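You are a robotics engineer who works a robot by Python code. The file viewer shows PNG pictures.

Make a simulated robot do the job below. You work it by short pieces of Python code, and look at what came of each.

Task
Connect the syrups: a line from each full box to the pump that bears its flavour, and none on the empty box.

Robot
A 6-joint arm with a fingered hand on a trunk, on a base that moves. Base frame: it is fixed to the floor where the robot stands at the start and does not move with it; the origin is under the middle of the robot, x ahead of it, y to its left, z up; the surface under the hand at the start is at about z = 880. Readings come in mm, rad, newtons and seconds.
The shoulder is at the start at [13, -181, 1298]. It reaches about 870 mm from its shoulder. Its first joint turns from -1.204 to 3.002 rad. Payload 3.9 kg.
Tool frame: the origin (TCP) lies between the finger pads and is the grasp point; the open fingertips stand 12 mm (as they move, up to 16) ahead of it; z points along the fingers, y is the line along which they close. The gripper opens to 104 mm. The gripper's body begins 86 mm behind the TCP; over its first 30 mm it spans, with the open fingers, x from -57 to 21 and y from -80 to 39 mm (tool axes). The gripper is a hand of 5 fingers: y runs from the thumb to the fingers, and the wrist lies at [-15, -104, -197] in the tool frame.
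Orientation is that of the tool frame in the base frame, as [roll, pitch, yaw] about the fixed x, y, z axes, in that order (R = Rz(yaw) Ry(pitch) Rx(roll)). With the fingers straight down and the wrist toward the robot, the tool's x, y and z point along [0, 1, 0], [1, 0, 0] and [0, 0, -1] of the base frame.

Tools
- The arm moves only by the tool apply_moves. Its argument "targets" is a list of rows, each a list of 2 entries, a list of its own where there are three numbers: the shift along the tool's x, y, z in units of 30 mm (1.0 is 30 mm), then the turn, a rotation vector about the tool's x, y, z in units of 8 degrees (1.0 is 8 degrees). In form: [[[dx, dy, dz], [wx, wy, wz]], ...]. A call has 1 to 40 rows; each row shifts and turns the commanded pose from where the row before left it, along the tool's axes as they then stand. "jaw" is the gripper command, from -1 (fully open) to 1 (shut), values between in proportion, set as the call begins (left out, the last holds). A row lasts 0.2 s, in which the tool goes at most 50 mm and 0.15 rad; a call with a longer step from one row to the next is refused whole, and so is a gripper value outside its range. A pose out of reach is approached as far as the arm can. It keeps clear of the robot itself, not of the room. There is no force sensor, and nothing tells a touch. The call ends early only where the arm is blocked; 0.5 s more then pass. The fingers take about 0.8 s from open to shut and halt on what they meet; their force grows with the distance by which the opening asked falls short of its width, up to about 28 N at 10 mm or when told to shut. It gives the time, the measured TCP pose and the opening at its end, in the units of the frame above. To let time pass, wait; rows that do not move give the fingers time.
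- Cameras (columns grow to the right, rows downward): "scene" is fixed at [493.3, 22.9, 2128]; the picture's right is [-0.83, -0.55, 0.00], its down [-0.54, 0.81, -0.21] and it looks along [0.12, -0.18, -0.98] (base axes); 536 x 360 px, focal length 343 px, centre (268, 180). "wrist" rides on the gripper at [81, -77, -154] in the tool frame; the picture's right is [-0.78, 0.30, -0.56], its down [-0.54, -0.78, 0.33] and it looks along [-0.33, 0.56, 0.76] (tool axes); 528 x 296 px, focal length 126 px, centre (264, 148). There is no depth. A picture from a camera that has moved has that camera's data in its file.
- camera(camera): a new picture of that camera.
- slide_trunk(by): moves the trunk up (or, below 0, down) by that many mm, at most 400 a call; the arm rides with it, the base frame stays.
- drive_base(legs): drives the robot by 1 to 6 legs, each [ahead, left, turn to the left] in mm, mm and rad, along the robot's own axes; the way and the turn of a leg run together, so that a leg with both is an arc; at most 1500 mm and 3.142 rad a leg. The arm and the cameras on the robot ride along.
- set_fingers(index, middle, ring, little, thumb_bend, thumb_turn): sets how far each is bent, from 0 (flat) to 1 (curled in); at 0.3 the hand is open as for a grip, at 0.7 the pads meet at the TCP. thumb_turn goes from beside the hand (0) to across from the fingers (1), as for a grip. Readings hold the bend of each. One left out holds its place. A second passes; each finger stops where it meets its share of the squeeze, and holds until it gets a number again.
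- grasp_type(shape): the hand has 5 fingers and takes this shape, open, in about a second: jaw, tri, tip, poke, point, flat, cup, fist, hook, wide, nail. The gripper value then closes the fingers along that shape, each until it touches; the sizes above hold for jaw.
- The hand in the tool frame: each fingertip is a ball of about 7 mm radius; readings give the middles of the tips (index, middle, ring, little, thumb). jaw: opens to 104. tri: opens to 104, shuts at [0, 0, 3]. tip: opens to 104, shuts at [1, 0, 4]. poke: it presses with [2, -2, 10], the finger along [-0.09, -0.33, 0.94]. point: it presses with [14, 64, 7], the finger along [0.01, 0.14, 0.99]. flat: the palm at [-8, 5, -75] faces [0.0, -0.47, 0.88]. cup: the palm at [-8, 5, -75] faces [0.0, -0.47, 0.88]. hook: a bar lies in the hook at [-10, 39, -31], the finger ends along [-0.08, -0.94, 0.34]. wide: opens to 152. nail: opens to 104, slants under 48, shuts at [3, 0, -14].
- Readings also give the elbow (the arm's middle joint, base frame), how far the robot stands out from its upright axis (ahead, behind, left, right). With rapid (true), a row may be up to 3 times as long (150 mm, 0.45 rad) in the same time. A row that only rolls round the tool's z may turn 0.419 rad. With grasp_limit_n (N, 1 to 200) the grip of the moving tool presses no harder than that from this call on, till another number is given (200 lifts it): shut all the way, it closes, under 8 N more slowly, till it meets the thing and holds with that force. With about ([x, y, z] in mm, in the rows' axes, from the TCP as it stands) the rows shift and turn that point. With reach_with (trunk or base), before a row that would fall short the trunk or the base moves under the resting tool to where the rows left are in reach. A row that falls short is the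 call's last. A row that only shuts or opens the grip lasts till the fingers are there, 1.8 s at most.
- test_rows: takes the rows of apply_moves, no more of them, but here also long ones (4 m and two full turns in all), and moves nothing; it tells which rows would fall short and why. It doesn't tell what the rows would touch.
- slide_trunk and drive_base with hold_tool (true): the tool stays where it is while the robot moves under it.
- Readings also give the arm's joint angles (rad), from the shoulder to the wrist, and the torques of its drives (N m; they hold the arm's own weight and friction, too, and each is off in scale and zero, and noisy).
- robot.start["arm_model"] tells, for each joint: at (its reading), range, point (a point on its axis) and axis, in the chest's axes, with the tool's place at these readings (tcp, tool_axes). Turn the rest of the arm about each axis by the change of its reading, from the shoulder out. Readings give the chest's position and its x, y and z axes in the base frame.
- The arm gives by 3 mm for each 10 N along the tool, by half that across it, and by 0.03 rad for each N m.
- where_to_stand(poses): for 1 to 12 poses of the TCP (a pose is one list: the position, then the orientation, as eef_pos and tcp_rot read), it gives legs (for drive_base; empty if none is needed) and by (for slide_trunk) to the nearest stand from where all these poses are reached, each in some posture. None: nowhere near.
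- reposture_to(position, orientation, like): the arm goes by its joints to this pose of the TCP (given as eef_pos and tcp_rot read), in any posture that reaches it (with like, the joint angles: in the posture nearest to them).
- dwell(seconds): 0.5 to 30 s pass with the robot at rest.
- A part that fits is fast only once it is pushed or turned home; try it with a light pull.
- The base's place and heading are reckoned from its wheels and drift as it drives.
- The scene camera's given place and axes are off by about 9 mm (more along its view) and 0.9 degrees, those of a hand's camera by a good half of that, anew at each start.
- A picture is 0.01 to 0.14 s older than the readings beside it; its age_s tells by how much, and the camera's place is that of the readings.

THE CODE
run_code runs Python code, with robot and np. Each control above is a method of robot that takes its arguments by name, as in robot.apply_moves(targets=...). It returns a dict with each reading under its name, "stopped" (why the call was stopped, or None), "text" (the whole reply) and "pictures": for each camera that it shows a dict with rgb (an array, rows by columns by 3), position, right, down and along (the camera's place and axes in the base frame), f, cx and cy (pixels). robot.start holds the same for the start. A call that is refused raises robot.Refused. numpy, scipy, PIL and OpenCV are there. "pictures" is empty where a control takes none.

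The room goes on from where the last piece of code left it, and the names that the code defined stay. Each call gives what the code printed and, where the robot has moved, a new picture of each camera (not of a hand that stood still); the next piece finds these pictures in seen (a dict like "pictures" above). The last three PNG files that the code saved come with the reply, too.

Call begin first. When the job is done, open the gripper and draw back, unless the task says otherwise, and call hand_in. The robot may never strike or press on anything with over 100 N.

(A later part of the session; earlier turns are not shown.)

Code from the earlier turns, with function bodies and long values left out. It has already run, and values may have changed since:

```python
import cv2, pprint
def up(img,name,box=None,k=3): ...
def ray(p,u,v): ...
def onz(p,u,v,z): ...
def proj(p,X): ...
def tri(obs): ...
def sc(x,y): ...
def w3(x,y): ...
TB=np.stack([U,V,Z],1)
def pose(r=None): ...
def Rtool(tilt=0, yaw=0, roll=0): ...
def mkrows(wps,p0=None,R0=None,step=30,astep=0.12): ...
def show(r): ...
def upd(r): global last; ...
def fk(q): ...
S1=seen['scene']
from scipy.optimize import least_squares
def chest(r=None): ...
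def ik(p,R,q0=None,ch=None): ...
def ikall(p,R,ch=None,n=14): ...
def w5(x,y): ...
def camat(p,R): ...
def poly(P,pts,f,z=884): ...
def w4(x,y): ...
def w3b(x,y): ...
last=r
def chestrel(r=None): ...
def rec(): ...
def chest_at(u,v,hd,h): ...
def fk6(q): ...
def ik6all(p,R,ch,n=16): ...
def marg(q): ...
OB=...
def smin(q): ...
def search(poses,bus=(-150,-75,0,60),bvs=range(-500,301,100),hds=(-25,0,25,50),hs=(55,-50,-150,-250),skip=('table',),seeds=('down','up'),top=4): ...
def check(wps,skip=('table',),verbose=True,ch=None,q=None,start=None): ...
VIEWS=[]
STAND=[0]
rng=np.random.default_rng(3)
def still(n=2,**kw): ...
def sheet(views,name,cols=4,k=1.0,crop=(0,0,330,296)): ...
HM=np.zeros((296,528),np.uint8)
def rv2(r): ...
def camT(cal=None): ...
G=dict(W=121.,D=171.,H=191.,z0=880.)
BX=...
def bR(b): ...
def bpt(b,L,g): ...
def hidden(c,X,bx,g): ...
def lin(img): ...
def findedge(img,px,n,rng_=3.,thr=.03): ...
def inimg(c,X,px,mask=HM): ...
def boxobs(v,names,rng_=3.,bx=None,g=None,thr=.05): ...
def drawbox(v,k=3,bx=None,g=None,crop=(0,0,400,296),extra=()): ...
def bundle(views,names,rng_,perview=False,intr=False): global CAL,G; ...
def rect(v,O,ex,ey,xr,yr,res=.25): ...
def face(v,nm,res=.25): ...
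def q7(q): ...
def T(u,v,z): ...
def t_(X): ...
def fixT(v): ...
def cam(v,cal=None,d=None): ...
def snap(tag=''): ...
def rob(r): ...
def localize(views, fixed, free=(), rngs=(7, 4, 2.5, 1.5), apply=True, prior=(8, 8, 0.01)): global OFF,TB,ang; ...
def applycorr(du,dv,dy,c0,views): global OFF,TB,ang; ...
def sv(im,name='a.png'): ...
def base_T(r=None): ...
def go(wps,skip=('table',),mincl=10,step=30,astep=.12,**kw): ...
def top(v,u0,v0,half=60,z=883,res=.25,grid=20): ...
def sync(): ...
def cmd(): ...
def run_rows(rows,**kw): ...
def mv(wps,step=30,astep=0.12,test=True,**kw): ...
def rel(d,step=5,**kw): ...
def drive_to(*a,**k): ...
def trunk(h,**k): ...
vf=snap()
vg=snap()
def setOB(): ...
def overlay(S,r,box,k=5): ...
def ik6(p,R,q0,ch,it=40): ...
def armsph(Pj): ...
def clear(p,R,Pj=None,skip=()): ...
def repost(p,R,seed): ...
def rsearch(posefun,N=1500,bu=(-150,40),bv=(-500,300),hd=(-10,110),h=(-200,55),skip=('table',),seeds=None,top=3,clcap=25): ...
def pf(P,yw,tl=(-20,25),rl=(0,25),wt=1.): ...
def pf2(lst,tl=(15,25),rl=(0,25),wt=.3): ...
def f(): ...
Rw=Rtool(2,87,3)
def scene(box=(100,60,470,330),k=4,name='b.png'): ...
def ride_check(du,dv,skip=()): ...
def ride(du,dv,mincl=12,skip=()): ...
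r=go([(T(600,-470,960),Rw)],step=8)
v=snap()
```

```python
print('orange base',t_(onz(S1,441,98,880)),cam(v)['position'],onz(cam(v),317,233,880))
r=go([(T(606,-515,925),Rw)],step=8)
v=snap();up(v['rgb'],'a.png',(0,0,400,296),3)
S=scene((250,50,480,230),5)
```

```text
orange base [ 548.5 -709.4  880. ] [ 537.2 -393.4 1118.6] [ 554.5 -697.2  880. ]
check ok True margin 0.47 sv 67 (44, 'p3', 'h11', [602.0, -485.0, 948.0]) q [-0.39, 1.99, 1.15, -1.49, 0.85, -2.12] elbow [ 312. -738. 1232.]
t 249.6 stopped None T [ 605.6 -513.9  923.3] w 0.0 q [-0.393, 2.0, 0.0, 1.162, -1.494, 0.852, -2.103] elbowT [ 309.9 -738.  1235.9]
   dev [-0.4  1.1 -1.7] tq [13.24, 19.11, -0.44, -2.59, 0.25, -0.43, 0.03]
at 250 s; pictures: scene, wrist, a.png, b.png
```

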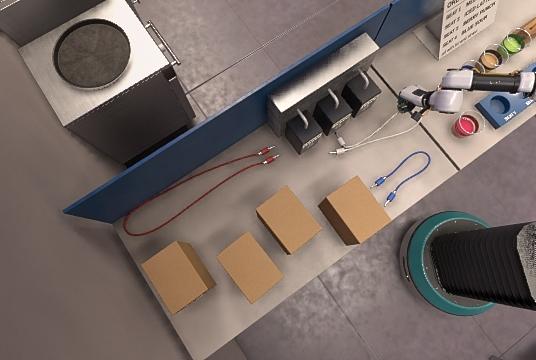

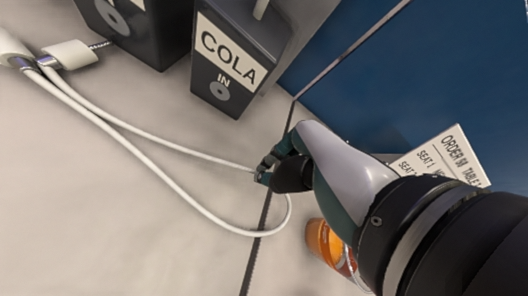

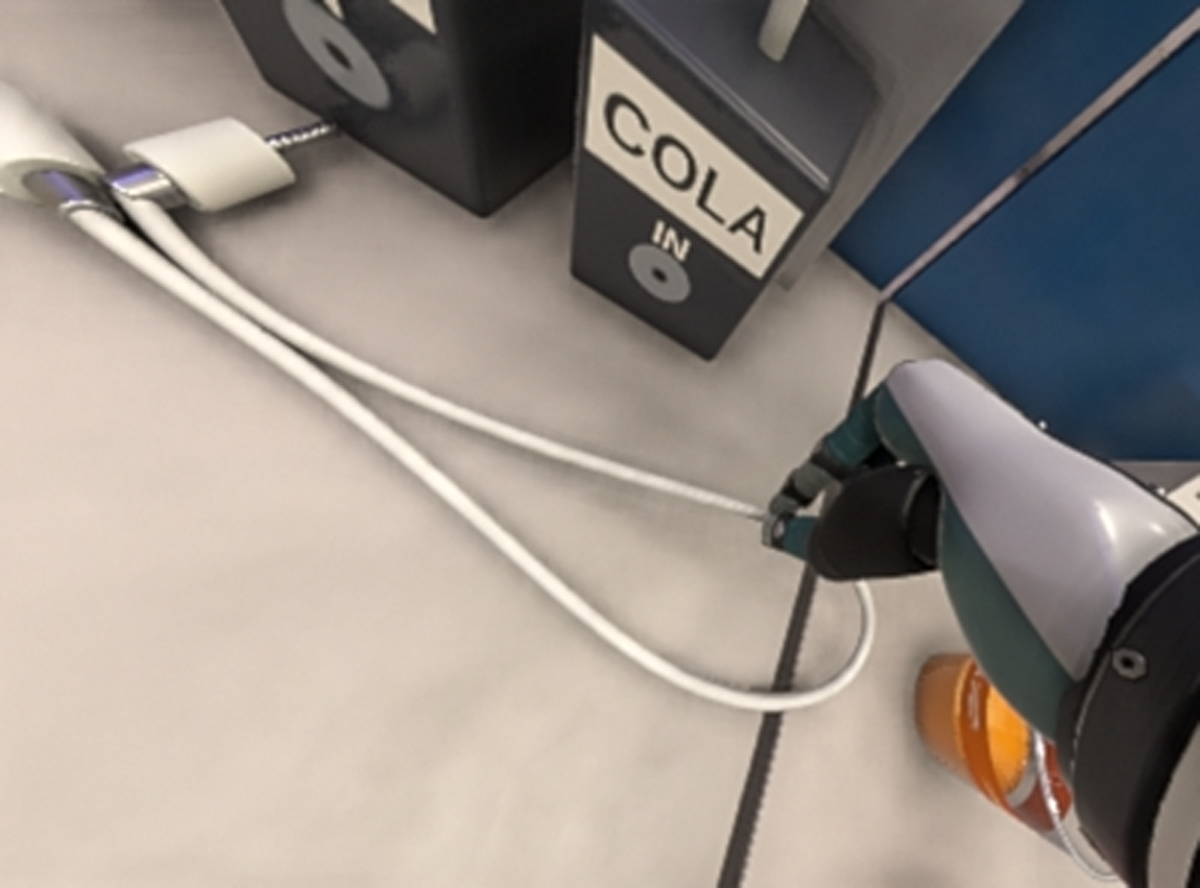

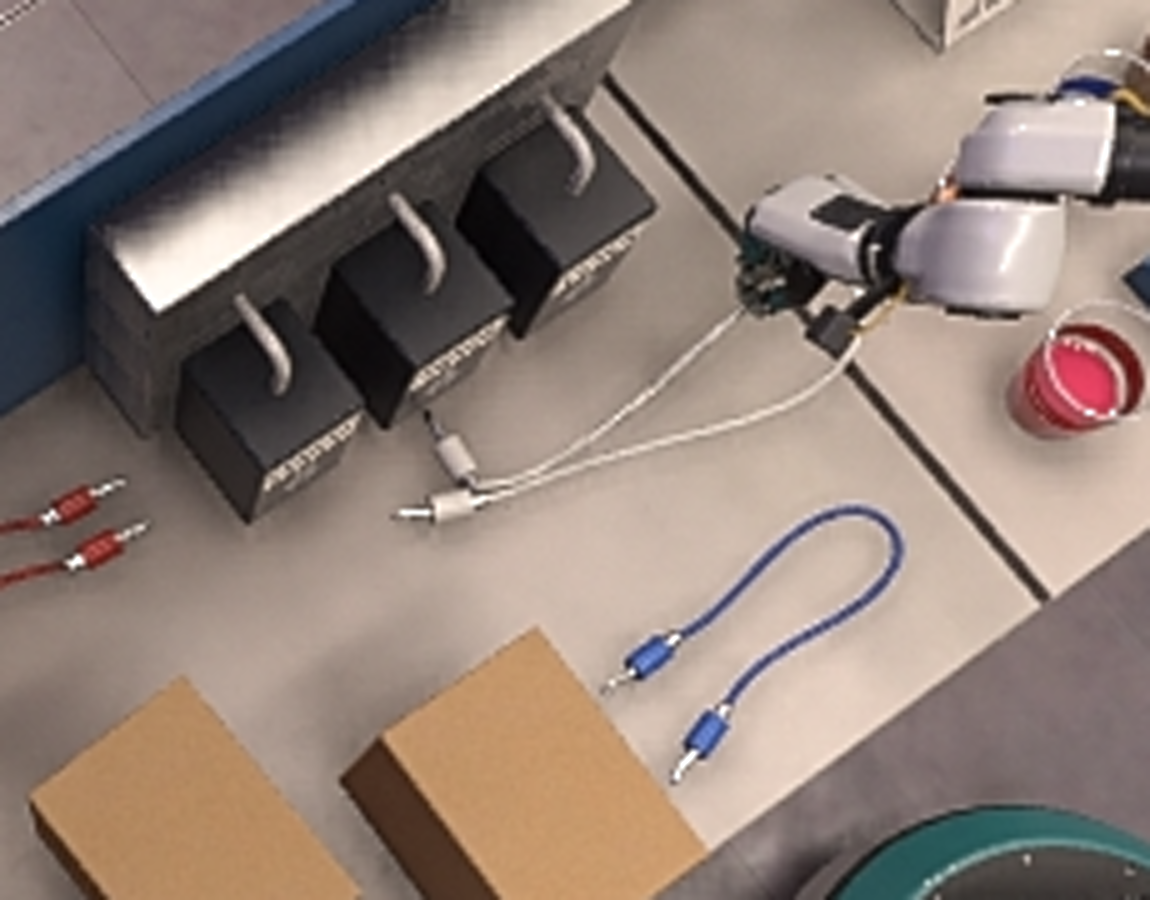

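```python
r=go([(T(590,-548,915),Rw),(T(585,-548,897),Rw)],step=6)
r=still(3,jaw=.5)
r=go([(T(585,-545,960),Rw),(T(580,-480,1040),Rw)],step=15)
v=snap();up(v['rgb'],'a.png',(0,0,400,296),3)
S=scene((250,50,480,230),5)
```

```text
check ok False margin 0.67 sv 0 (19, 'cups', 'h0', [590.0, -548.0, 915.0]) q [0.04, 1.63, 1.31, -1.98, 1.13, -2.1] elbow [ 310. -805. 1147.]
NOT MOVED (own check)
t 251.5 stopped None T [ 605.6 -513.5  923.6] w 25.7 q [-0.393, 2.002, 0.0, 1.162, -1.494, 0.852, -2.103] elbowT [ 310.  -736.8 1235.2]
check ok True margin 0.42 sv 15 (22, 'cups', 'h0', [585.0, -545.0, 960.0]) q [-0.24, 2.15, 1.16, -1.38, 1.04, -2.16] elbow [ 290. -727. 1289.]
t 254.3 stopped None T [ 577.7 -478.7 1039. ] w 25.7 q [-0.237, 2.161, 0.0, 1.176, -1.375, 1.047, -2.149] elbowT [ 287.9 -730.3 1293. ]
   dev [-2.3  1.3 -1. ] tq [14.95, 17.73, -0.62, -3.0, 0.07, -0.45, 0.05]
at 254 s; pictures: scene, wrist, a.png, b.png
```

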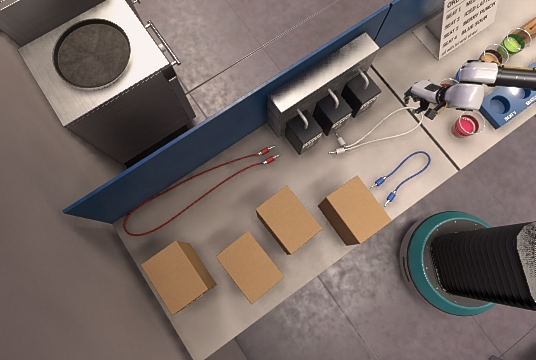

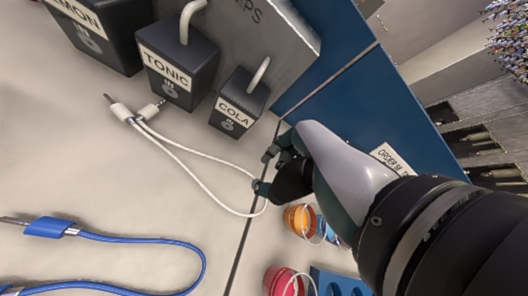

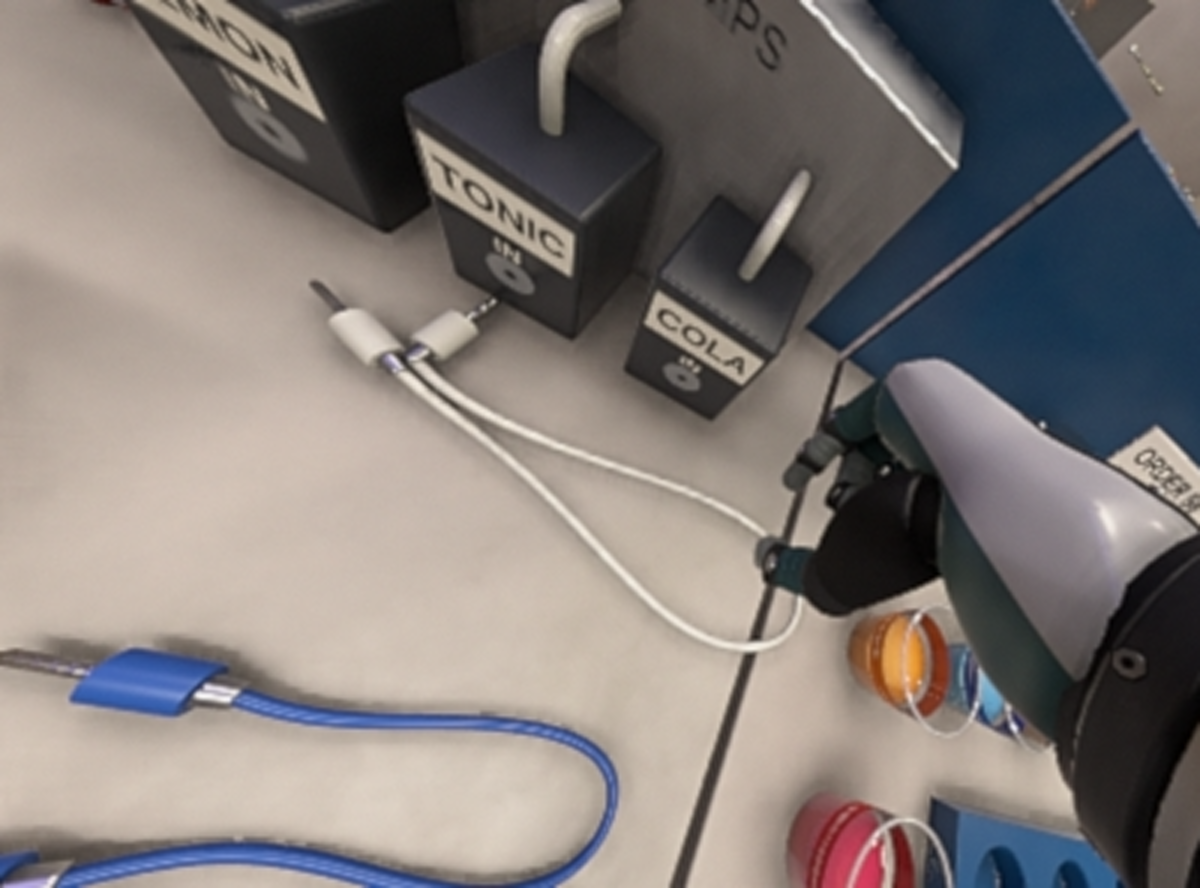

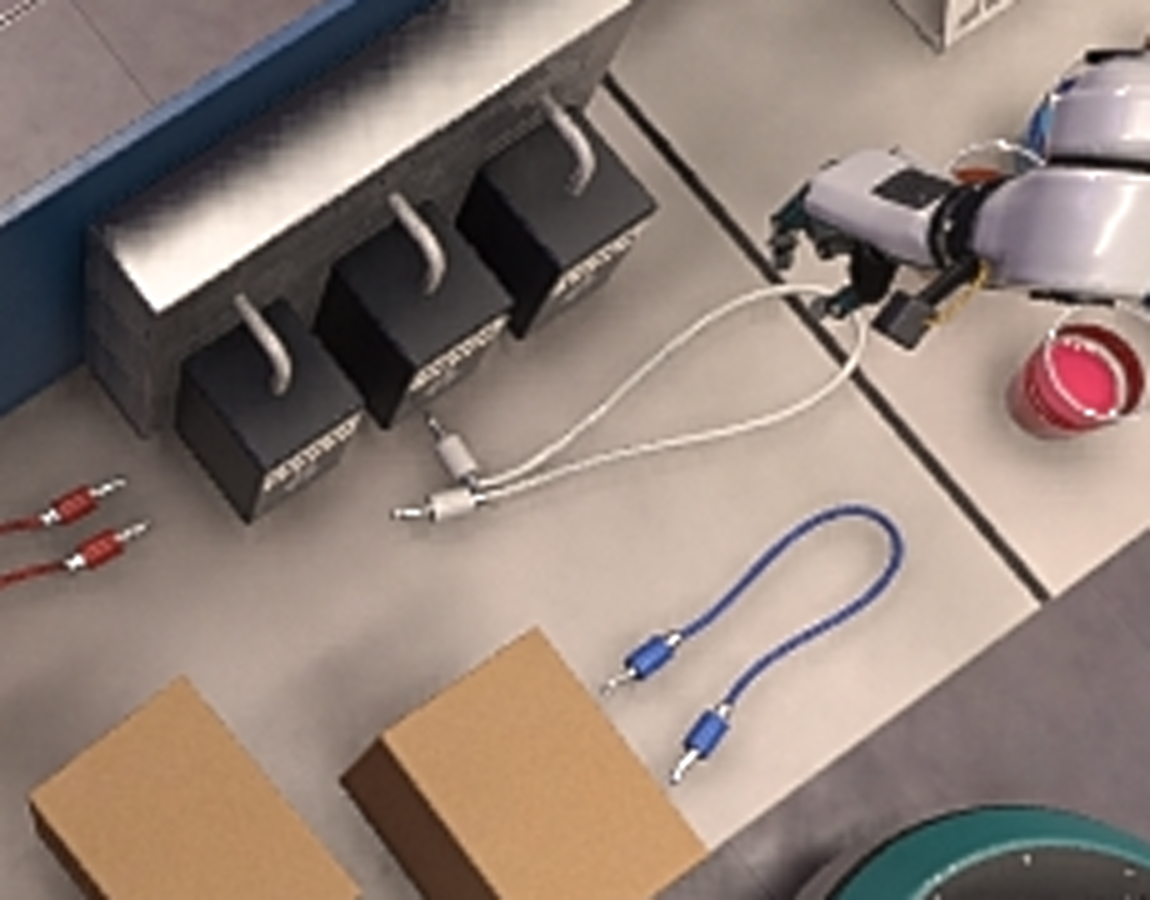

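```python
class Halt(Exception): pass
_go=go;_mv=mv
def mv(*a,**k):
    r=_mv(*a,**k)
    if r is None or r['stopped']: raise Halt('mv')
    return r
def go(wps,skip=('table',),mincl=10,step=30,astep=.12,**kw):
    ok,m,cl,q,sm=check(wps,skip=skip,start=cmd())
    if not ok or cl[0]<mincl or sm<12: raise Halt('own check')
    return mv(wps,step=step,astep=astep,**kw)
PV=[x for x in VIEWS if x['stand']==STAND[0]];print(len(PV),[x['pT'].round() for x in PV])
vprev=[x for x in VIEWS if x['stand']==STAND[0]-1][-1]
ims=[rect(x,[690,-281,880],[0,-1,0],[0,0,-1],(-200,200),(-150,10),.33) for x in PV+[vprev,VIEWS[9]]]
sv(np.vstack(ims[:3]),'a.png');sv(np.vstack(ims[3:]),'b.png')
```

```text
4 [array([ 575., -474., 1046.]), array([ 600., -469.,  961.]), array([ 606., -514.,  922.]), array([ 579., -479., 1039.])]
at 254 s; pictures: a.png, b.png
```

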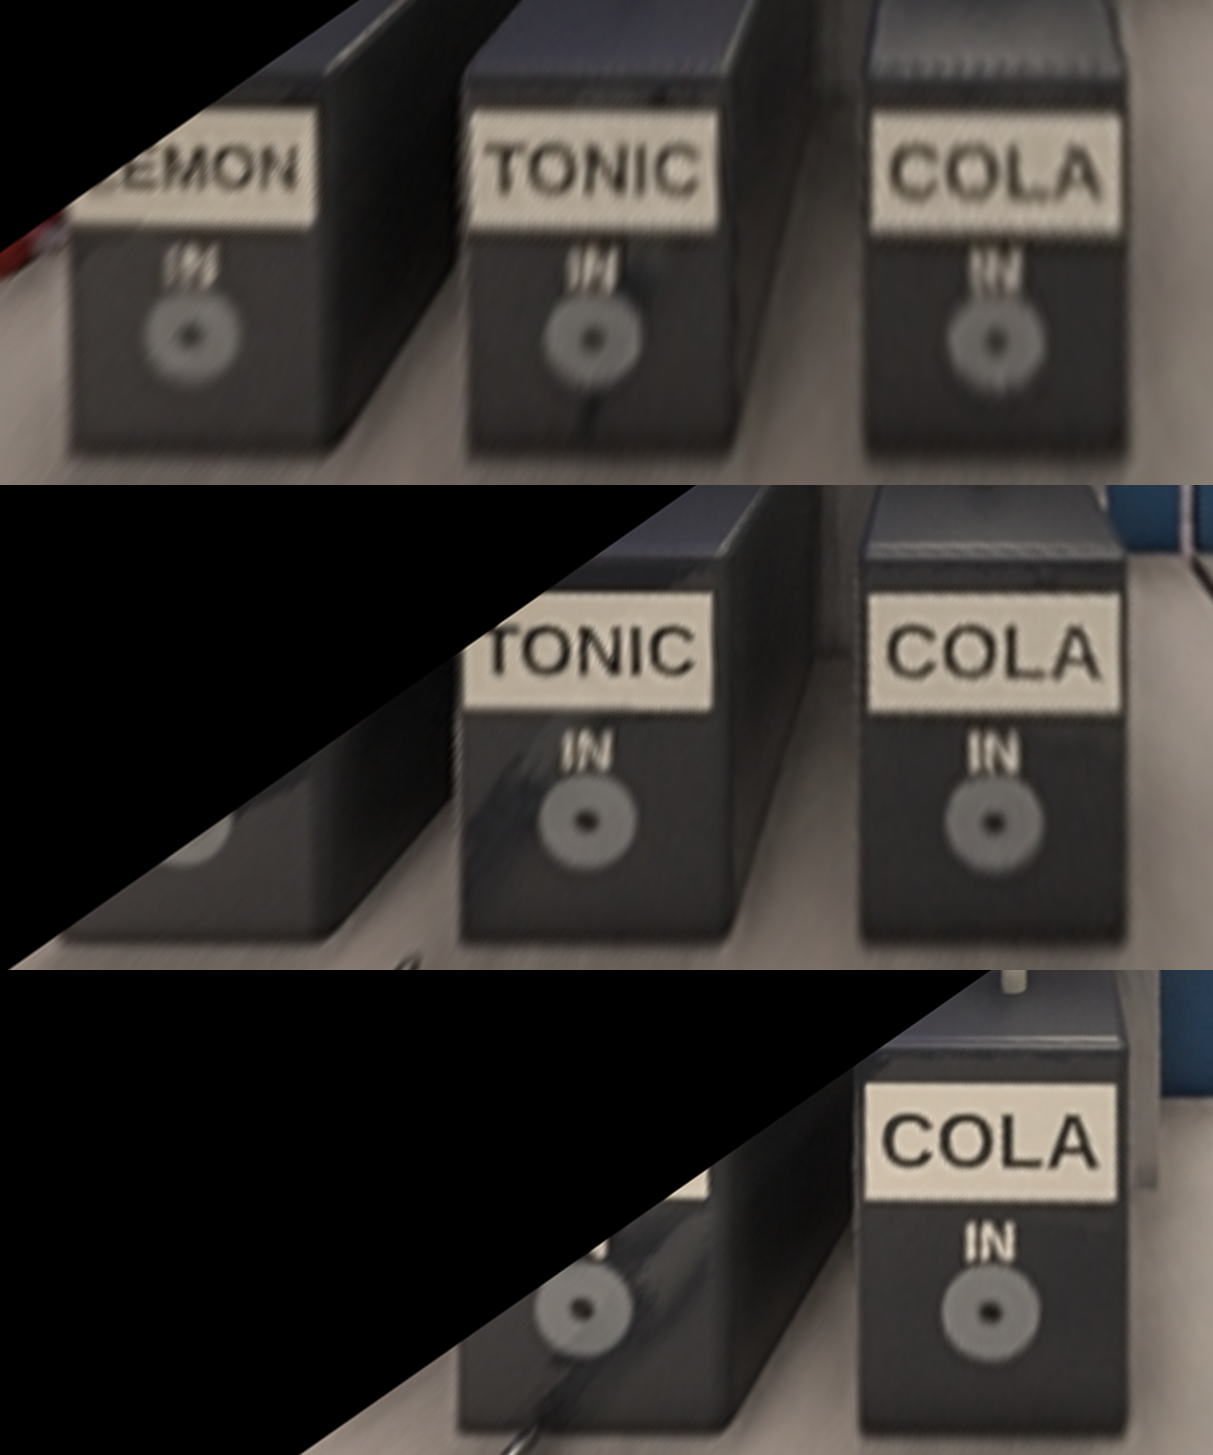

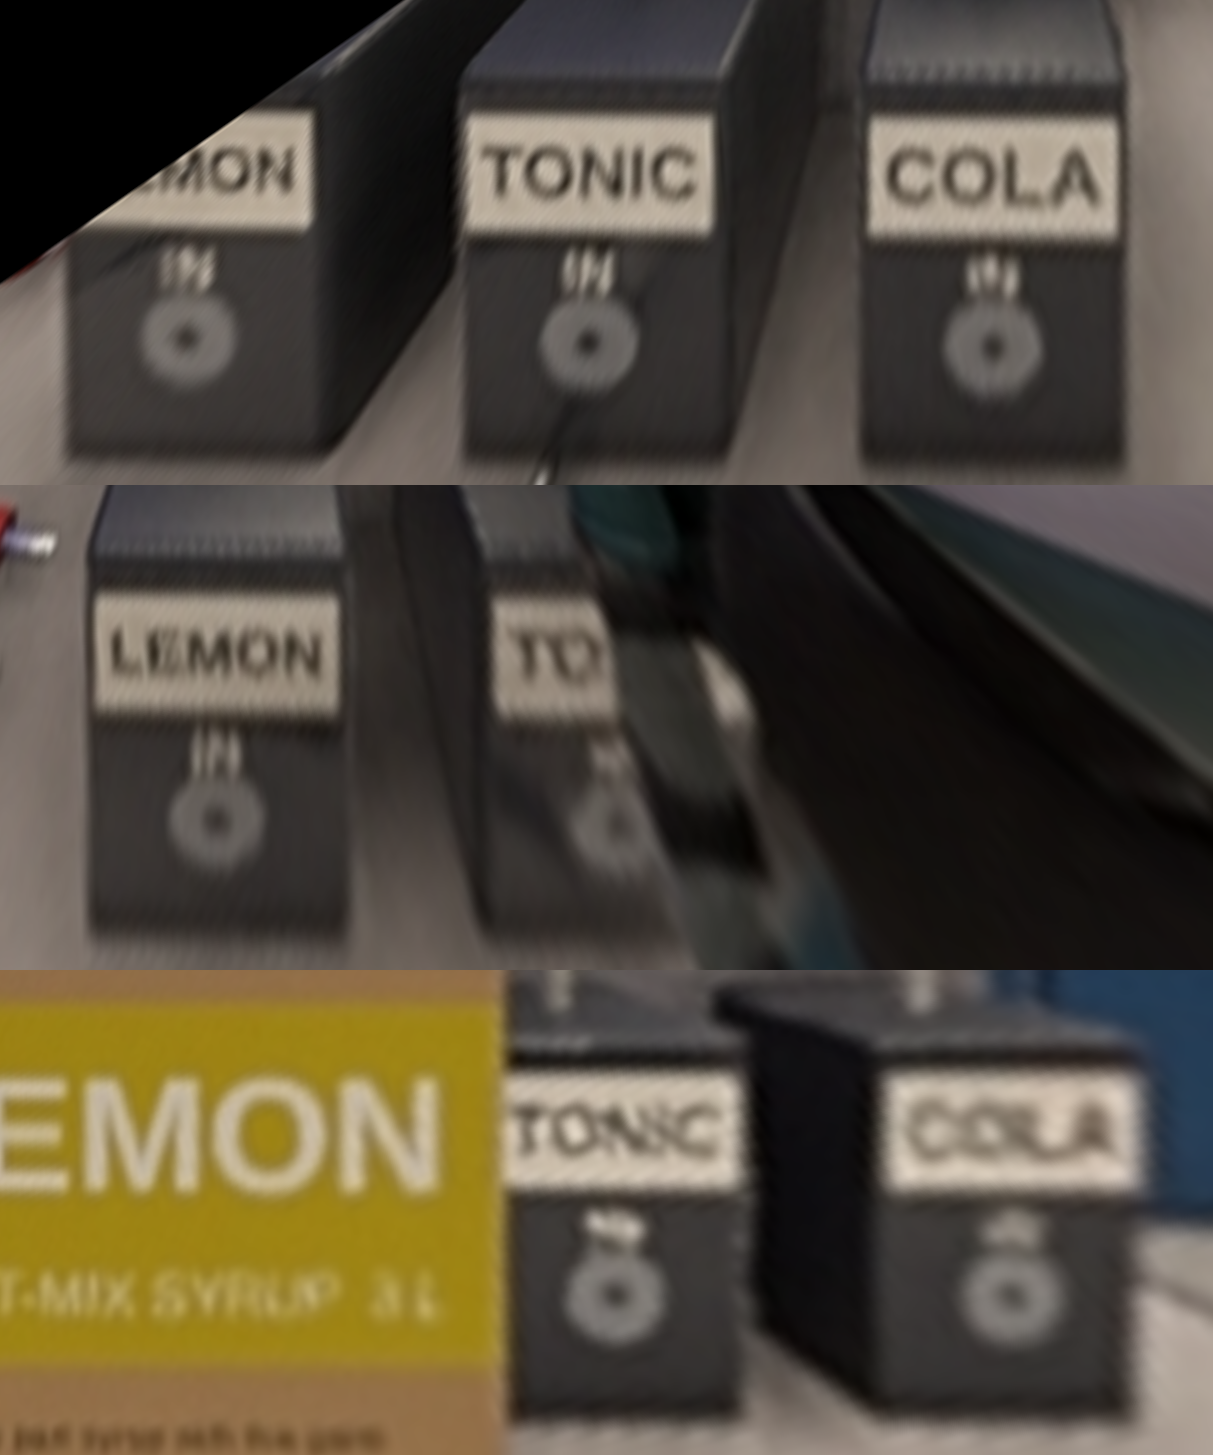

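```python
PM=dict(u=687.,v=-281.,yaw=0.,pitch=132.5,lw=84.,l0=77.,l1=117.,rr=16.,rz=41.)
def pump_pts(pm):
    A=[];B=[]
    for k in (1,0,-1):
        v0=k*pm['pitch'];h=pm['lw']/2
        for t in np.linspace(-.85,.85,7):
            for z in (pm['l0'],pm['l1']): A.append([0,v0+t*h,z]);B.append([0,v0+t*h+.5,z])
        for t in np.linspace(.15,.85,4):
            z=pm['l0']+t*(pm['l1']-pm['l0'])
            for sg in (-1,1): A.append([0,v0+sg*h,z]);B.append([0,v0+sg*h,z+.5])
        for a in np.radians(np.arange(35,326,15)):
            A.append([0,v0+pm['rr']*np.sin(a),pm['rz']+pm['rr']*np.cos(a)]);B.append([0,v0+pm['rr']*np.sin(a+.03),pm['rz']+pm['rr']*np.cos(a+.03)])
    R=rv2([0,0,pm['yaw']*.01]);o=np.array([pm['u'],pm['v'],G['z0']])
    return np.array(A)@R.T+o,np.array(B)@R.T+o
def pump_sock(k): # k=1,2,3
    R=rv2([0,0,PM['yaw']*.01]);return np.array([PM['u'],PM['v'],G['z0']])+R@[0,(2-k)*PM['pitch'],PM['rz']],R
def pumpobs(v,rg,bx=None,mask=None):
    c=cam(v);X,X2=pump_pts(PM);px=proj(c,X)
    ok=inimg(c,X,px,HM if mask is None else mask)&~hidden(c,X,bx or BX,G)&(c['position'][0]<PM['u']-15)
    d=proj(c,X2)-px;d/=np.linalg.norm(d,axis=1)[:,None];n=np.stack([-d[:,1],d[:,0]],1)
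    # limit search to a few mm on the face
    idx=np.where(ok)[0]
    if len(idx)==0: return idx,np.zeros((0,2)),np.zeros((0,2))
    e,ok2,_=findedge(lin(v['rgb']),px[idx],n[idx],rg,.06)
    return idx[ok2],e[ok2],n[idx][ok2]
BX0={**BX,'lemon':np.array([494.8,-104.7,np.radians(-.3)])}
use=[(VIEWS[i],0,BX0) for i in (1,6,8,9,11,14,16)]+[(vg,1,BX0),(vf,1,BX0)]+[(vprev,2,BX)]+[(x,3,BX) for x in PV]
keys=list(PM)
sc_=np.zeros((4,3));sc_[3]=[0,7,0];sc_[2]=[0,-3,0]
pv=np.zeros((len(use),6));d0=[x[0].get('d',np.zeros(6)).copy() if x[1]==0 else np.zeros(6) for x in use]
def dsof(sc_,pv):
    out=[]
    for (v,g,_),e,dd in zip(use,pv,d0):
        if g==0: out.append(dd);continue
        c0=np.array([600,-350,0]);Rz=rv2([0,0,sc_[g,2]*.01])
        out.append(np.r_[Rz@(v['pT']-c0)+c0+[sc_[g,0],sc_[g,1],0]-v['pT']+e[:3],e[3:]*.01+[0,0,sc_[g,2]*.01]])
    return out
sc_[3]=[0,-7,0];sc_[2]=[0,0,0]
for rg in (4,3,2,1.5,1.5):
    for (v,_,_),d in zip(use,dsof(sc_,pv)): v['d']=d
    obs=[pumpobs(v,min(rg,2) if g==0 else rg,bx) for v,g,bx in use]
    bobs=[boxobs(v,['lemon','tonic'],rg,bx) if g in(1,2) else [] for v,g,bx in use]
    def unp(x): return dict(zip(keys,x[:9])),x[9:21].reshape(4,3),x[21:].reshape(-1,6)
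    def f(x):
        pm,sc2,pv2=unp(x);X,_=pump_pts(pm);res=[]
        for (v,g,bx),(i,e,n),bo,d in zip(use,obs,bobs,dsof(sc2,pv2)):
            c=cam(v,None,d);res.append(rob(((proj(c,X[i])-e)*n).sum(1)/.5))
            for nm,L,e,n in bo: res.append(rob(((proj(c,bpt(bx[nm],L,G))-e)*n).sum(1)/.5))
        res.append((sc2/[8,8,1]).ravel());res.append((pv2/[.6,.6,.6,.16,.16,.16]).ravel());return np.concatenate(res)
    o=least_squares(f,np.r_[[PM[k] for k in keys],sc_.ravel(),pv.ravel()],method='lm')
    PM,sc_,pv=unp(o.x);print({k:round(float(a),2) for k,a in PM.items()},sc_.round(1).tolist())
print(np.sqrt(np.diag(np.linalg.inv(o.jac.T@o.jac)))[:9].round(2).tolist())
for (v,_,_),d in zip(use,dsof(sc_,pv)): v['d']=d
X,_=pump_pts(PM)
print([ (len(i),round(float(np.median(np.abs(((proj(cam(v),X[i])-e)*n).sum(1)))),2)) for (v,_,_),(i,e,n) in zip(use,obs) if len(i)])
sv(np.vstack([drawbox(x,4,crop=(30,0,300,160),extra=[X]) for x in (PV[1],PV[3])]))
```

```text
{'u': 687.77, 'v': -282.05, 'yaw': -0.4, 'pitch': 130.01, 'lw': 80.09, 'l0': 79.4, 'l1': 116.76, 'rr': 14.97, 'rz': 44.1} [[0.0, 0.0, 0.0], [-0.0, -0.5, -0.1], [0.6, -3.1, -0.3], [2.2, -3.5, 0.1]]
{'u': 687.76, 'v': -282.14, 'yaw': -0.43, 'pitch': 129.94, 'lw': 80.09, 'l0': 79.45, 'l1': 116.81, 'rr': 15.13, 'rz': 44.12} [[0.0, 0.0, 0.0], [0.0, -0.5, -0.1], [0.6, -3.2, -0.3], [2.2, -3.4, 0.1]]
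{'u': 687.76, 'v': -282.13, 'yaw': -0.44, 'pitch': 129.93, 'lw': 80.09, 'l0': 79.47, 'l1': 116.82, 'rr': 15.12, 'rz': 44.11} [[0.0, 0.0, 0.0], [0.0, -0.5, -0.1], [0.7, -3.2, -0.3], [2.2, -3.4, 0.1]]
{'u': 687.73, 'v': -282.11, 'yaw': -0.45, 'pitch': 129.94, 'lw': 80.1, 'l0': 79.49, 'l1': 116.84, 'rr': 15.12, 'rz': 44.13} [[0.0, 0.0, 0.0], [-0.1, -0.5, -0.1], [0.7, -3.2, -0.3], [2.2, -3.4, 0.1]]
{'u': 687.73, 'v': -282.11, 'yaw': -0.45, 'pitch': 129.95, 'lw': 80.1, 'l0': 79.49, 'l1': 116.84, 'rr': 15.12, 'rz': 44.13} [[0.0, 0.0, 0.0], [-0.1, -0.5, -0.1], [0.7, -3.2, -0.3], [2.2, -3.4, 0.1]]
[0.29, 0.23, 0.15, 0.23, 0.23, 0.26, 0.21, 0.07, 0.31]
[(62, 0.2), (82, 0.17), (80, 0.13), (29, 0.21), (72, 0.18), (12, 0.19), (19, 0.18), (95, 0.1), (43, 0.09), (117, 0.07), (84, 0.09), (61, 0.13), (114, 0.08)]
at 254 s; pictures: a.png
```

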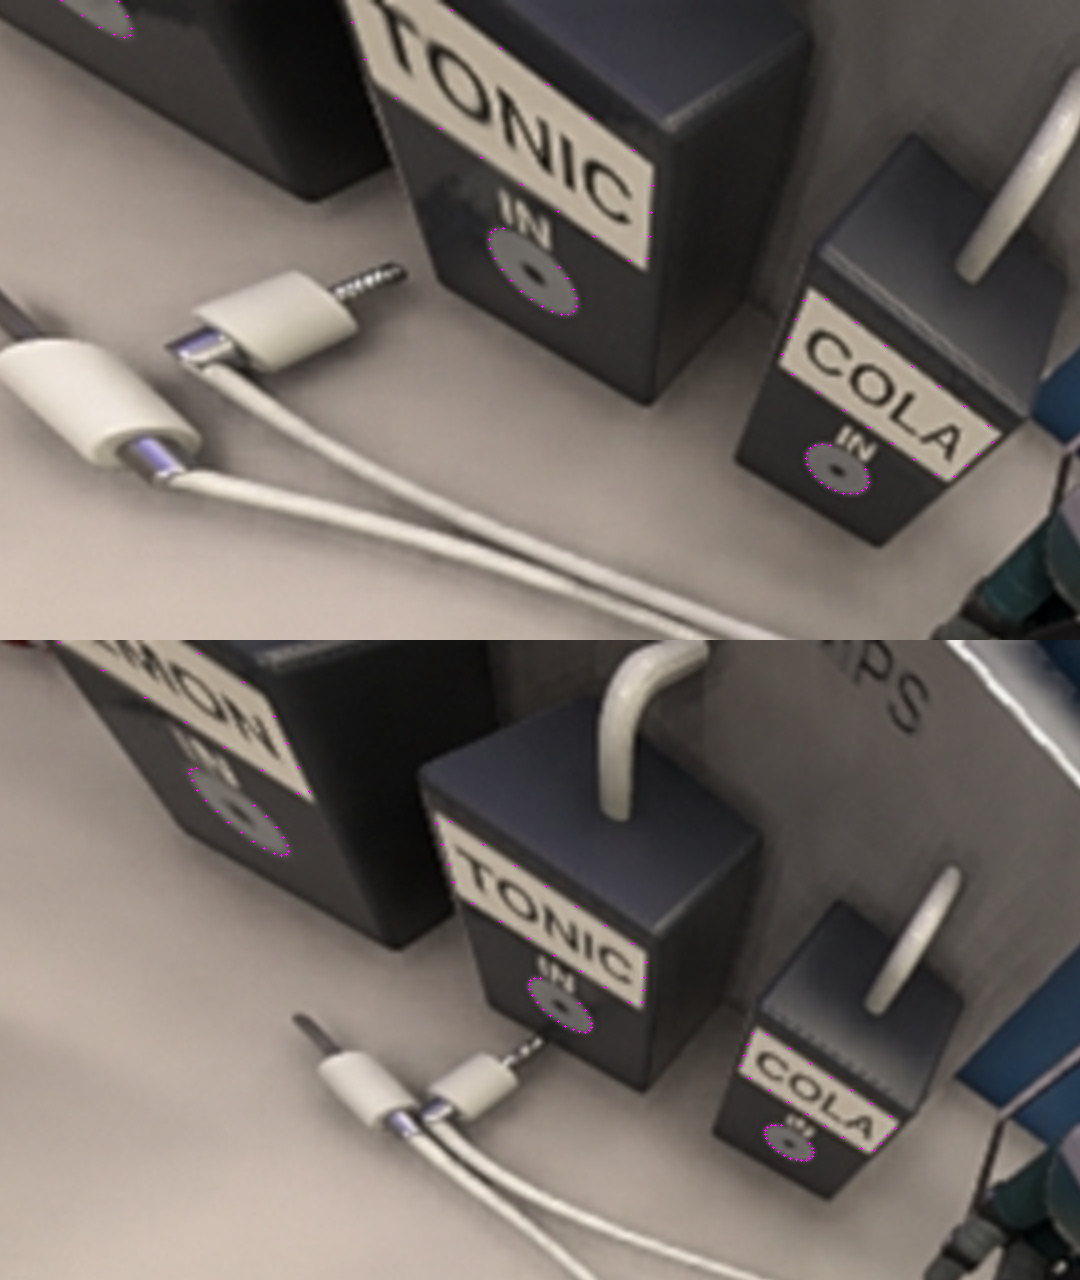

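```python
SZ=44.3
def disc_pts():
    a=np.radians(np.arange(0,360,15));L=np.stack([-.5/G['D']+0*a,19.7*np.sin(a)/G['W'],(SZ+19.7*np.cos(a))/G['H']],1)
    a=a+.03;L2=np.stack([-.5/G['D']+0*a,19.7*np.sin(a)/G['W'],(SZ+19.7*np.cos(a))/G['H']],1);return L,L2
def discobs(v,nm,rg,mask=None):
    c=cam(v);L,L2=disc_pts();X=bpt(BX[nm],L,G);px=proj(c,X)
    if nm=='empty' or (c['position']-X[0])@bR(BX[nm])[:,0]>-20: return []
    ok=inimg(c,X,px,HM if mask is None else mask)&~hidden(c,X,BX,G)
    if ok.sum()<3: return []
    d=proj(c,bpt(BX[nm],L2,G))-px;d/=np.linalg.norm(d,axis=1)[:,None];n=np.stack([-d[:,1],d[:,0]],1)
    e,ok2,_=findedge(lin(v['rgb']),px[ok],n[ok],rg,.06)
    return [(nm,L[ok][ok2],e[ok2],n[ok][ok2])]
def localize(views,fixed=('tonic','empty','lemon','cola'),free=(),rngs=(6,4,2.5,1.5),apply=True,prior=(8,8,.01),pumps=True):
    fixed=[k for k in fixed if k not in free]
    n=len(views);x=np.zeros(3+6*n+3*len(free));c0=views[0]['pT'].copy();b0={k:BX[k].copy() for k in free};XP,_=pump_pts(PM)
    def ds(x):
        Rz=rv2([0,0,x[2]*.01]);out=[]
        for i,v in enumerate(views):
            e=x[3+6*i:9+6*i]*[1,1,1,.01,.01,.01]
            out.append(np.r_[Rz@(v['pT']-c0)+c0+[x[0],x[1],0]-v['pT']+e[:3],e[3:]+[0,0,x[2]*.01]])
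        return out
    def bxs(x): return {**BX,**{k:b0[k]+x[3+6*n+3*i:6+6*n+3*i]*[1,1,.01] for i,k in enumerate(free)}}
    for rg in rngs:
        for v,d in zip(views,ds(x)): v['d']=d
        BX.update(bxs(x));nms=list(fixed)+list(free)
        obs=[boxobs(v,nms,rg)+(sum([discobs(v,k,rg) for k in nms],[]) if rg<3 else []) for v in views]
        pob=[pumpobs(v,min(rg,3.5)) if pumps else ([],)*3 for v in views]
        def raw(x):
            res=[];bx=bxs(x)
            for v,ob,(i,e,nn),d in zip(views,obs,pob,ds(x)):
                c=cam(v,None,d)
                if len(i): res.append(((proj(c,XP[i])-e)*nn).sum(1))
                for nm,L,e,nn in ob: res.append(((proj(c,bpt(bx[nm],L,G))-e)*nn).sum(1))
            return np.concatenate(res)
        def f(x): return np.r_[rob(raw(x)/max(.4,rg/4)),x[:3]/[prior[0],prior[1],prior[2]*100],(x[3:3+6*n].reshape(-1,6)/[.7,.7,.7,.16,.16,.16]).ravel(),x[3+6*n:]/50]
        x=least_squares(f,x,method='lm').x
    for v,d in zip(views,ds(x)): v['d']=d
    BX.update(bxs(x));rr=raw(x)
    print('loc n',len(rr),'med %.2f'%np.median(np.abs(rr)),'corr',x[:2],'yaw %.2f'%np.degrees(x[2]*.01),{k:(BX[k][:2].round(1).tolist(),round(float(np.degrees(BX[k][2])),1)) for k in free})
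    if apply: applycorr(x[0],x[1],x[2]*.01,c0,views)
    return x
localize(PV)
PG=dict(r=10.,L=30.,pr=3.15,pl=30.,cr=4.5,cl=12.)
def axis(yaw,pitch): return np.array([np.cos(yaw)*np.cos(pitch),np.sin(yaw)*np.cos(pitch),np.sin(pitch)])
def plug_pts(o,c0,a,g=None):
    # returns points, second points (tangent), kind, visible
    g=g or PG;w=o-c0;wa=w@a;w=w-wa*a;d=np.linalg.norm(w);w=w/d;b=np.cross(a,w);X=[];Y=[];K=[];h=g['L']/2
    def side(r,s0,s1,n,k):
        cs=r/d;sn=np.sqrt(1-cs*cs)
        for sg in (-1,1):
            for s_ in np.linspace(s0,s1,n):
                P=c0+a*s_+r*(cs*w+sg*sn*b);X.append(P);Y.append(P+.3*a);K.append(k)
    side(g['r'],-h+2.5,h-2.5,8,0);side(g['pr'],h+6,h+g['pl']-4,7,1);side(g['cr'],-h-g['cl']+2,-h-5,3,2)
    for sg,k in ((1,3),(-1,4)):
        flip=np.pi if sg*wa>h else 0   # end faces the camera: its outline is the far arc
        for t in np.radians([-65,-50,-38,38,50,65])+flip:
            X.append(c0+sg*h*a+g['r']*(np.cos(t)*w+np.sin(t)*b));Y.append(c0+sg*h*a+g['r']*(np.cos(t+.03)*w+np.sin(t+.03)*b));K.append(k)
    ct=c0+a*(h+g['pl']-g['pr']);vw=(o-ct)/np.linalg.norm(o-ct);e1=a-(a@vw)*vw;e1/=np.linalg.norm(e1);e2=np.cross(vw,e1)
    for t in np.radians([-35,0,35]):
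        X.append(ct+g['pr']*(np.cos(t)*e1+np.sin(t)*e2));Y.append(ct+g['pr']*(np.cos(t+.1)*e1+np.sin(t+.1)*e2));K.append(5)
    return np.array(X),np.array(Y),np.array(K)
def plugobs(v,c,c0,a,rg,mask=None,kinds=(0,1,2,3,4,5),occl=None):
    X,Y,K=plug_pts(c['position'],c0,a);px=proj(c,X);ok=inimg(c,X,px,HM if mask is None else mask)&np.isin(K,kinds)
    if occl is not None: ok&=~occl(c,X)
    d=proj(c,Y)-px;d/=np.linalg.norm(d,axis=1)[:,None];n=np.stack([-d[:,1],d[:,0]],1);idx=np.where(ok)[0]
    if len(idx)==0: return idx,np.zeros((0,2)),np.zeros((0,2))
    e,ok2,_=findedge(lin(v['rgb']),px[idx],n[idx],rg,.04)
    return idx[ok2],e[ok2],n[idx][ok2]
vs=[VIEWS[i] for i in (4,6,9,10,12,13,5,2)]
x=np.array([359,-55,890,np.radians(97)*100,0,315,-58,890,np.radians(104)*100,0,10,30,3.15,30,4.5])
for rg in (2.5,1.5,1.,1.):
    obs=[[plugobs(v,cam(v),x[5*j:5*j+3],axis(x[5*j+3]*.01,x[5*j+4]*.01),rg) for j in (0,1)] for v in vs]
    def f(x):
        g=dict(r=x[10],L=x[11],pr=x[12],pl=x[13],cr=x[14],cl=12.);res=[]
        for v,ob in zip(vs,obs):
            c=cam(v)
            for j,(i,e,n) in enumerate(ob):
                if len(i): X,_,_=plug_pts(c['position'],x[5*j:5*j+3],axis(x[5*j+3]*.01,x[5*j+4]*.01),g);res.append(rob(((proj(c,X[i])-e)*n).sum(1)/.4))
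        return np.concatenate(res)
    x=least_squares(f,x,method='lm').x;PG=dict(r=x[10],L=x[11],pr=x[12],pl=x[13],cr=x[14],cl=12.);print(np.round(x,2).tolist())
sv(np.hstack([drawbox(v,6,crop=cr,extra=[plug_pts(cam(v)['position'],x[5*j:5*j+3],axis(x[5*j+3]*.01,x[5*j+4]*.01))[0] for j in (0,1)]) for v,cr in ((VIEWS[9],(20,176,170,296)),(VIEWS[13],(100,160,220,280)))]))
```

```text
loc n 376 med 0.08 corr [ 2.3 -3.4] yaw 0.03 {}
[362.77, -55.32, 889.65, 170.0, 0.26, 318.15, -58.2, 889.85, 181.24, 0.16, 10.17, 28.92, -0.84, 29.8, 2.87]
[362.89, -55.46, 889.6, 171.44, -1.39, 318.13, -58.33, 889.72, 181.82, -1.86, 10.2, 29.19, -0.52, 30.16, 2.62]
[362.85, -55.46, 889.67, 171.98, -1.31, 318.1, -58.33, 889.75, 182.2, -1.54, 10.19, 29.2, -0.36, 30.11, 2.66]
[362.8, -55.45, 889.75, 172.39, -1.0, 318.07, -58.32, 889.82, 182.44, -1.14, 10.19, 29.18, -0.24, 30.0, 2.65]
at 254 s; pictures: a.png
```

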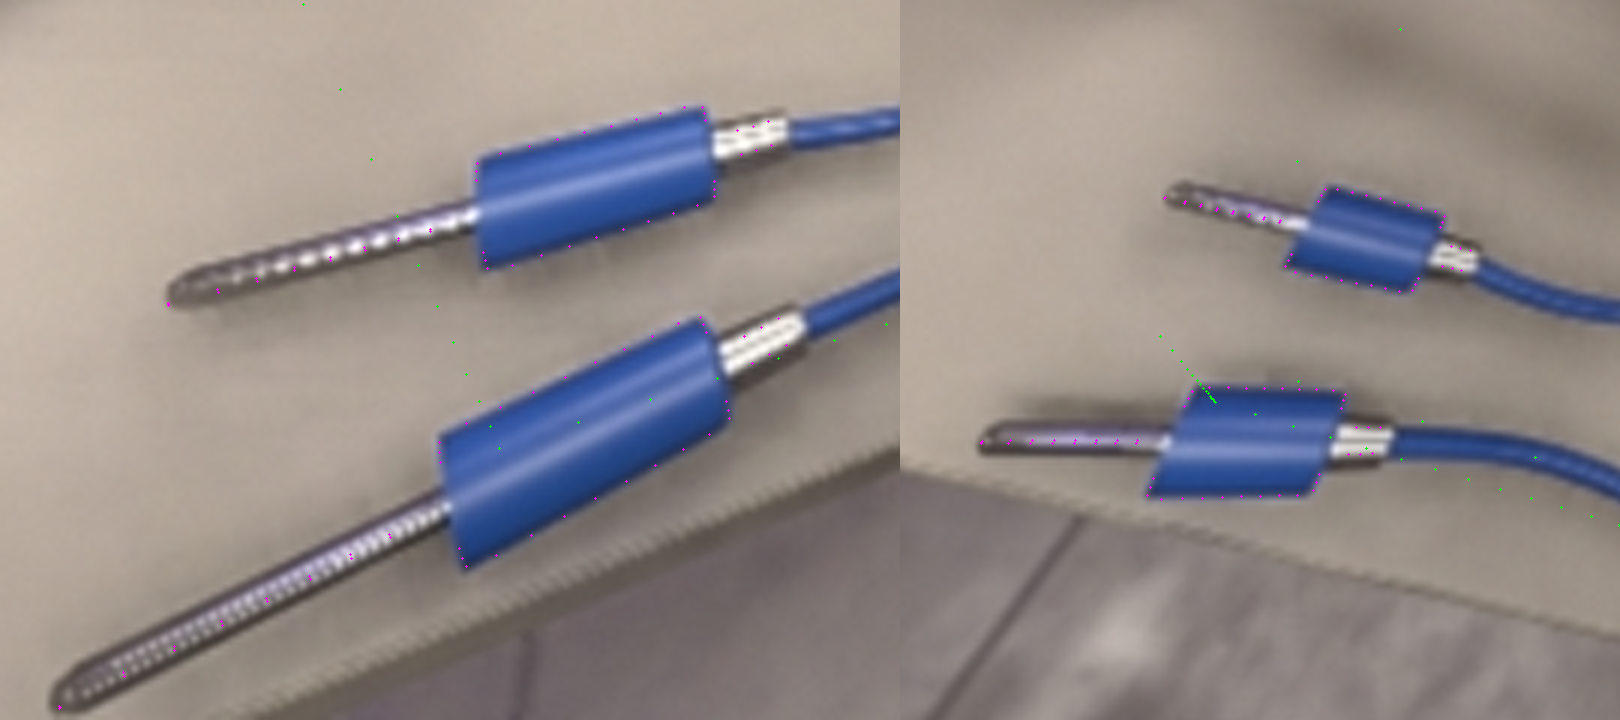

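```python
PG=dict(r=10.1,L=29.3,pr=3.15,pl=30.,cr=4.5,cl=12.)
def fit_lying(views,u,v_,yaw,rgs=(3,2,1.2,1.),mask=None):
    x=np.array([u,v_,yaw],float)
    for rg in rgs:
        obs=[plugobs(v,cam(v),np.r_[x[:2],890.],axis(np.radians(x[2]),0),rg,mask,kinds=(0,3,4)) for v in views]
        def raw(x):
            res=[]
            for v,(i,e,n) in zip(views,obs):
                c=cam(v)
                if len(i): X,_,_=plug_pts(c['position'],np.r_[x[:2],890.],axis(np.radians(x[2]),0));res.append(((proj(c,X[i])-e)*n).sum(1))
            return np.concatenate(res)
        x=least_squares(lambda x:rob(raw(x)/.4),x,method='lm').x
    print('plug',x,'n',len(raw(x)),'med %.2f'%np.median(np.abs(raw(x))));return x
def top_plugs(v,xs,u0,v0,half=60,res=.2):
    im=top(v,u0,v0,half,890,res);c=cam(v)
    for x in xs:
        X,_,_=plug_pts(c['position'],np.r_[x[:2],890.],axis(np.radians(x[2]),0))
        for P in X:
            Q=c['position']+(P-c['position'])*(890-c['position'][2])/(P[2]-c['position'][2])
            cv2.circle(im,(int((half-(Q[1]-v0))/res),int((half-(Q[0]-u0))/res)),2,(255,0,255),-1)
    return im
v=PV[-1]
w1=fit_lying([v],644,-265,0);w2=fit_lying([v],619,-232,60)
sv(top_plugs(v,[w1,w2],640,-255,70))
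```

```text
plug [ 640.4 -266.9   -7. ] n 23 med 0.32
plug [ 616.6 -235.2   70. ] n 18 med 0.14
at 254 s; pictures: a.png
```

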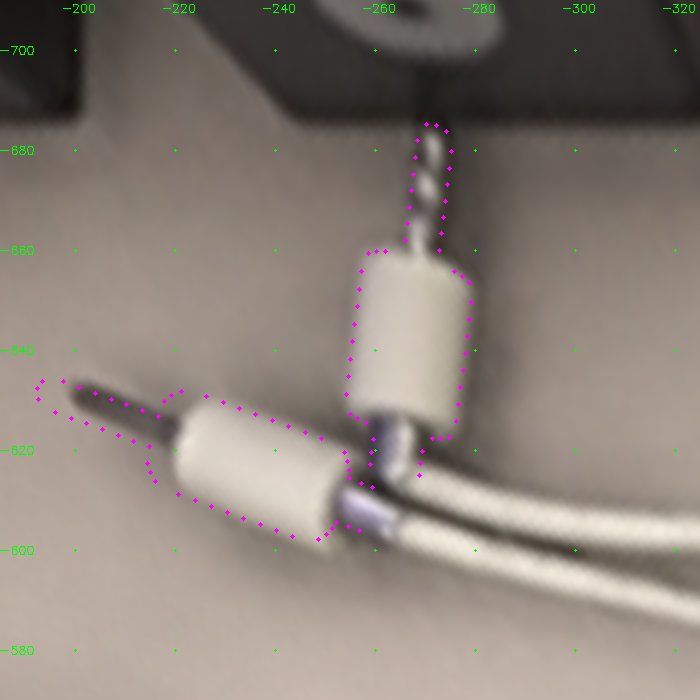

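```python
for k in (1,2,3):
    c_,_=pump_sock(k);OB['p%d'%k]=([687,c_[1]-44,880],[785,c_[1]+44,1010])
def f():
    t,r,r2=rng.uniform(14,18),rng.uniform(0,8),rng.uniform(0,25)
    return [(T(638,-267,896),Rtool(t,-5,r)),(T(625,-275,990),Rtool(t,-5,r)),(T(580,-282,929),Rtool(t,0,r2)),(T(670,-282,929),Rtool(t,0,r2))],(t,r,r2),r*1.5
rsearch(f,3000,bu=(-200,40),bv=(-800,200),skip=('table','p2'),top=4,clcap=20)
```

```text
down 163
    -37 [-89.0, -132.0, 32.0, 34.0] [16.0, 3.0, 22.0] 0.24 54 (-36, 'lemon', 'f3') [0.82, 0.25, 0.54, -0.47, -1.44, 2.2]
    -39 [-12.0, -46.0, 1.0, 34.0] [16.0, 1.0, 17.0] 0.24 38 (-36, 'lemon', 'f3') [0.93, -0.15, 0.34, -0.8, -1.29, 2.13]
    -39 [-32.0, -72.0, 13.0, 43.0] [17.0, 5.0, 8.0] 0.35 62 (-36, 'lemon', 'f3') [0.79, 0.0, 0.62, -0.63, -1.37, 2.11]
    -39 [-87.0, 39.0, 34.0, 35.0] [16.0, 3.0, 6.0] 0.31 49 (-37, 'lemon', 'f0') [0.56, 0.59, 0.76, -0.14, -1.39, 2.04]
downF 44
    59 [-10.0, -188.0, 11.0, 32.0] [18.0, 1.0, 18.0] 0.05 62 (18, 'pipes', 'h8') [0.82, -0.09, 0.81, 2.38, 1.59, -1.16]
    56 [-32.0, -117.0, 3.0, -20.0] [17.0, 7.0, 12.0] 0.16 59 (17, 'lemon', 'w1') [0.92, -0.06, 0.86, 2.54, 1.59, -1.34]
    55 [-4.0, -138.0, -2.0, 29.0] [18.0, 6.0, 21.0] 0.05 53 (21, 'p2', 'h3') [0.87, -0.19, 0.73, 2.42, 1.46, -1.23]
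    54 [-49.0, -178.0, 0.0, -76.0] [18.0, 3.0, 20.0] 0.08 38 (19, 'pipes', 'h8') [1.15, -0.23, 0.63, 2.39, 1.63, -1.25]
upF 218
    65 [-66.0, -279.0, 54.0, -128.0] [17.0, 2.0, 17.0] 0.22 41 (17, 'pipes', 'h8') [-0.84, 2.35, 1.24, -1.24, 1.24, -0.4]
    65 [-122.0, -294.0, 53.0, -154.0] [18.0, 0.0, 22.0] 0.14 76 (17, 'pipes', 'h8') [-0.93, 2.43, 0.95, -1.1, 1.3, -0.62]
    63 [-159.0, -125.0, 38.0, -183.0] [18.0, 3.0, 16.0] 0.12 71 (19, 'pipes', 'h8') [-0.89, 2.45, 0.84, -1.07, 1.18, -0.9]
    61 [-35.0, -507.0, 70.0, -189.0] [17.0, 2.0, 24.0] 0.15 85 (16, 'lemon', 'w1') [-0.75, 2.42, 1.07, -1.04, 1.49, -0.35]
up 33
    -10 [-68.0, 23.0, 28.0, -138.0] [14.0, 7.0, 15.0] 0.23 44 (-18, 'lemon', 'w3') [-0.76, 2.34, 1.57, 1.64, -0.97, 2.72]
    -23 [-115.0, -50.0, 40.0, -109.0] [15.0, 0.0, 8.0] 0.2 44 (-28, 'lemon', 'w4') [-0.95, 2.32, 1.39, 1.7, -1.04, 2.78]
    -26 [18.0, 125.0, 16.0, -121.0] [15.0, 8.0, 9.0] 0.22 41 (-24, 'lemon', 'w3') [-0.73, 2.28, 1.74, 1.4, -0.91, 2.78]
    -26 [-123.0, -136.0, 44.0, -176.0] [15.0, 1.0, 8.0] 0.19 46 (-29, 'lemon', 'w4') [-0.66, 2.33, 1.51, 1.73, -1.21, 2.81]
at 254 s; pictures: none, as the robot has not moved
```

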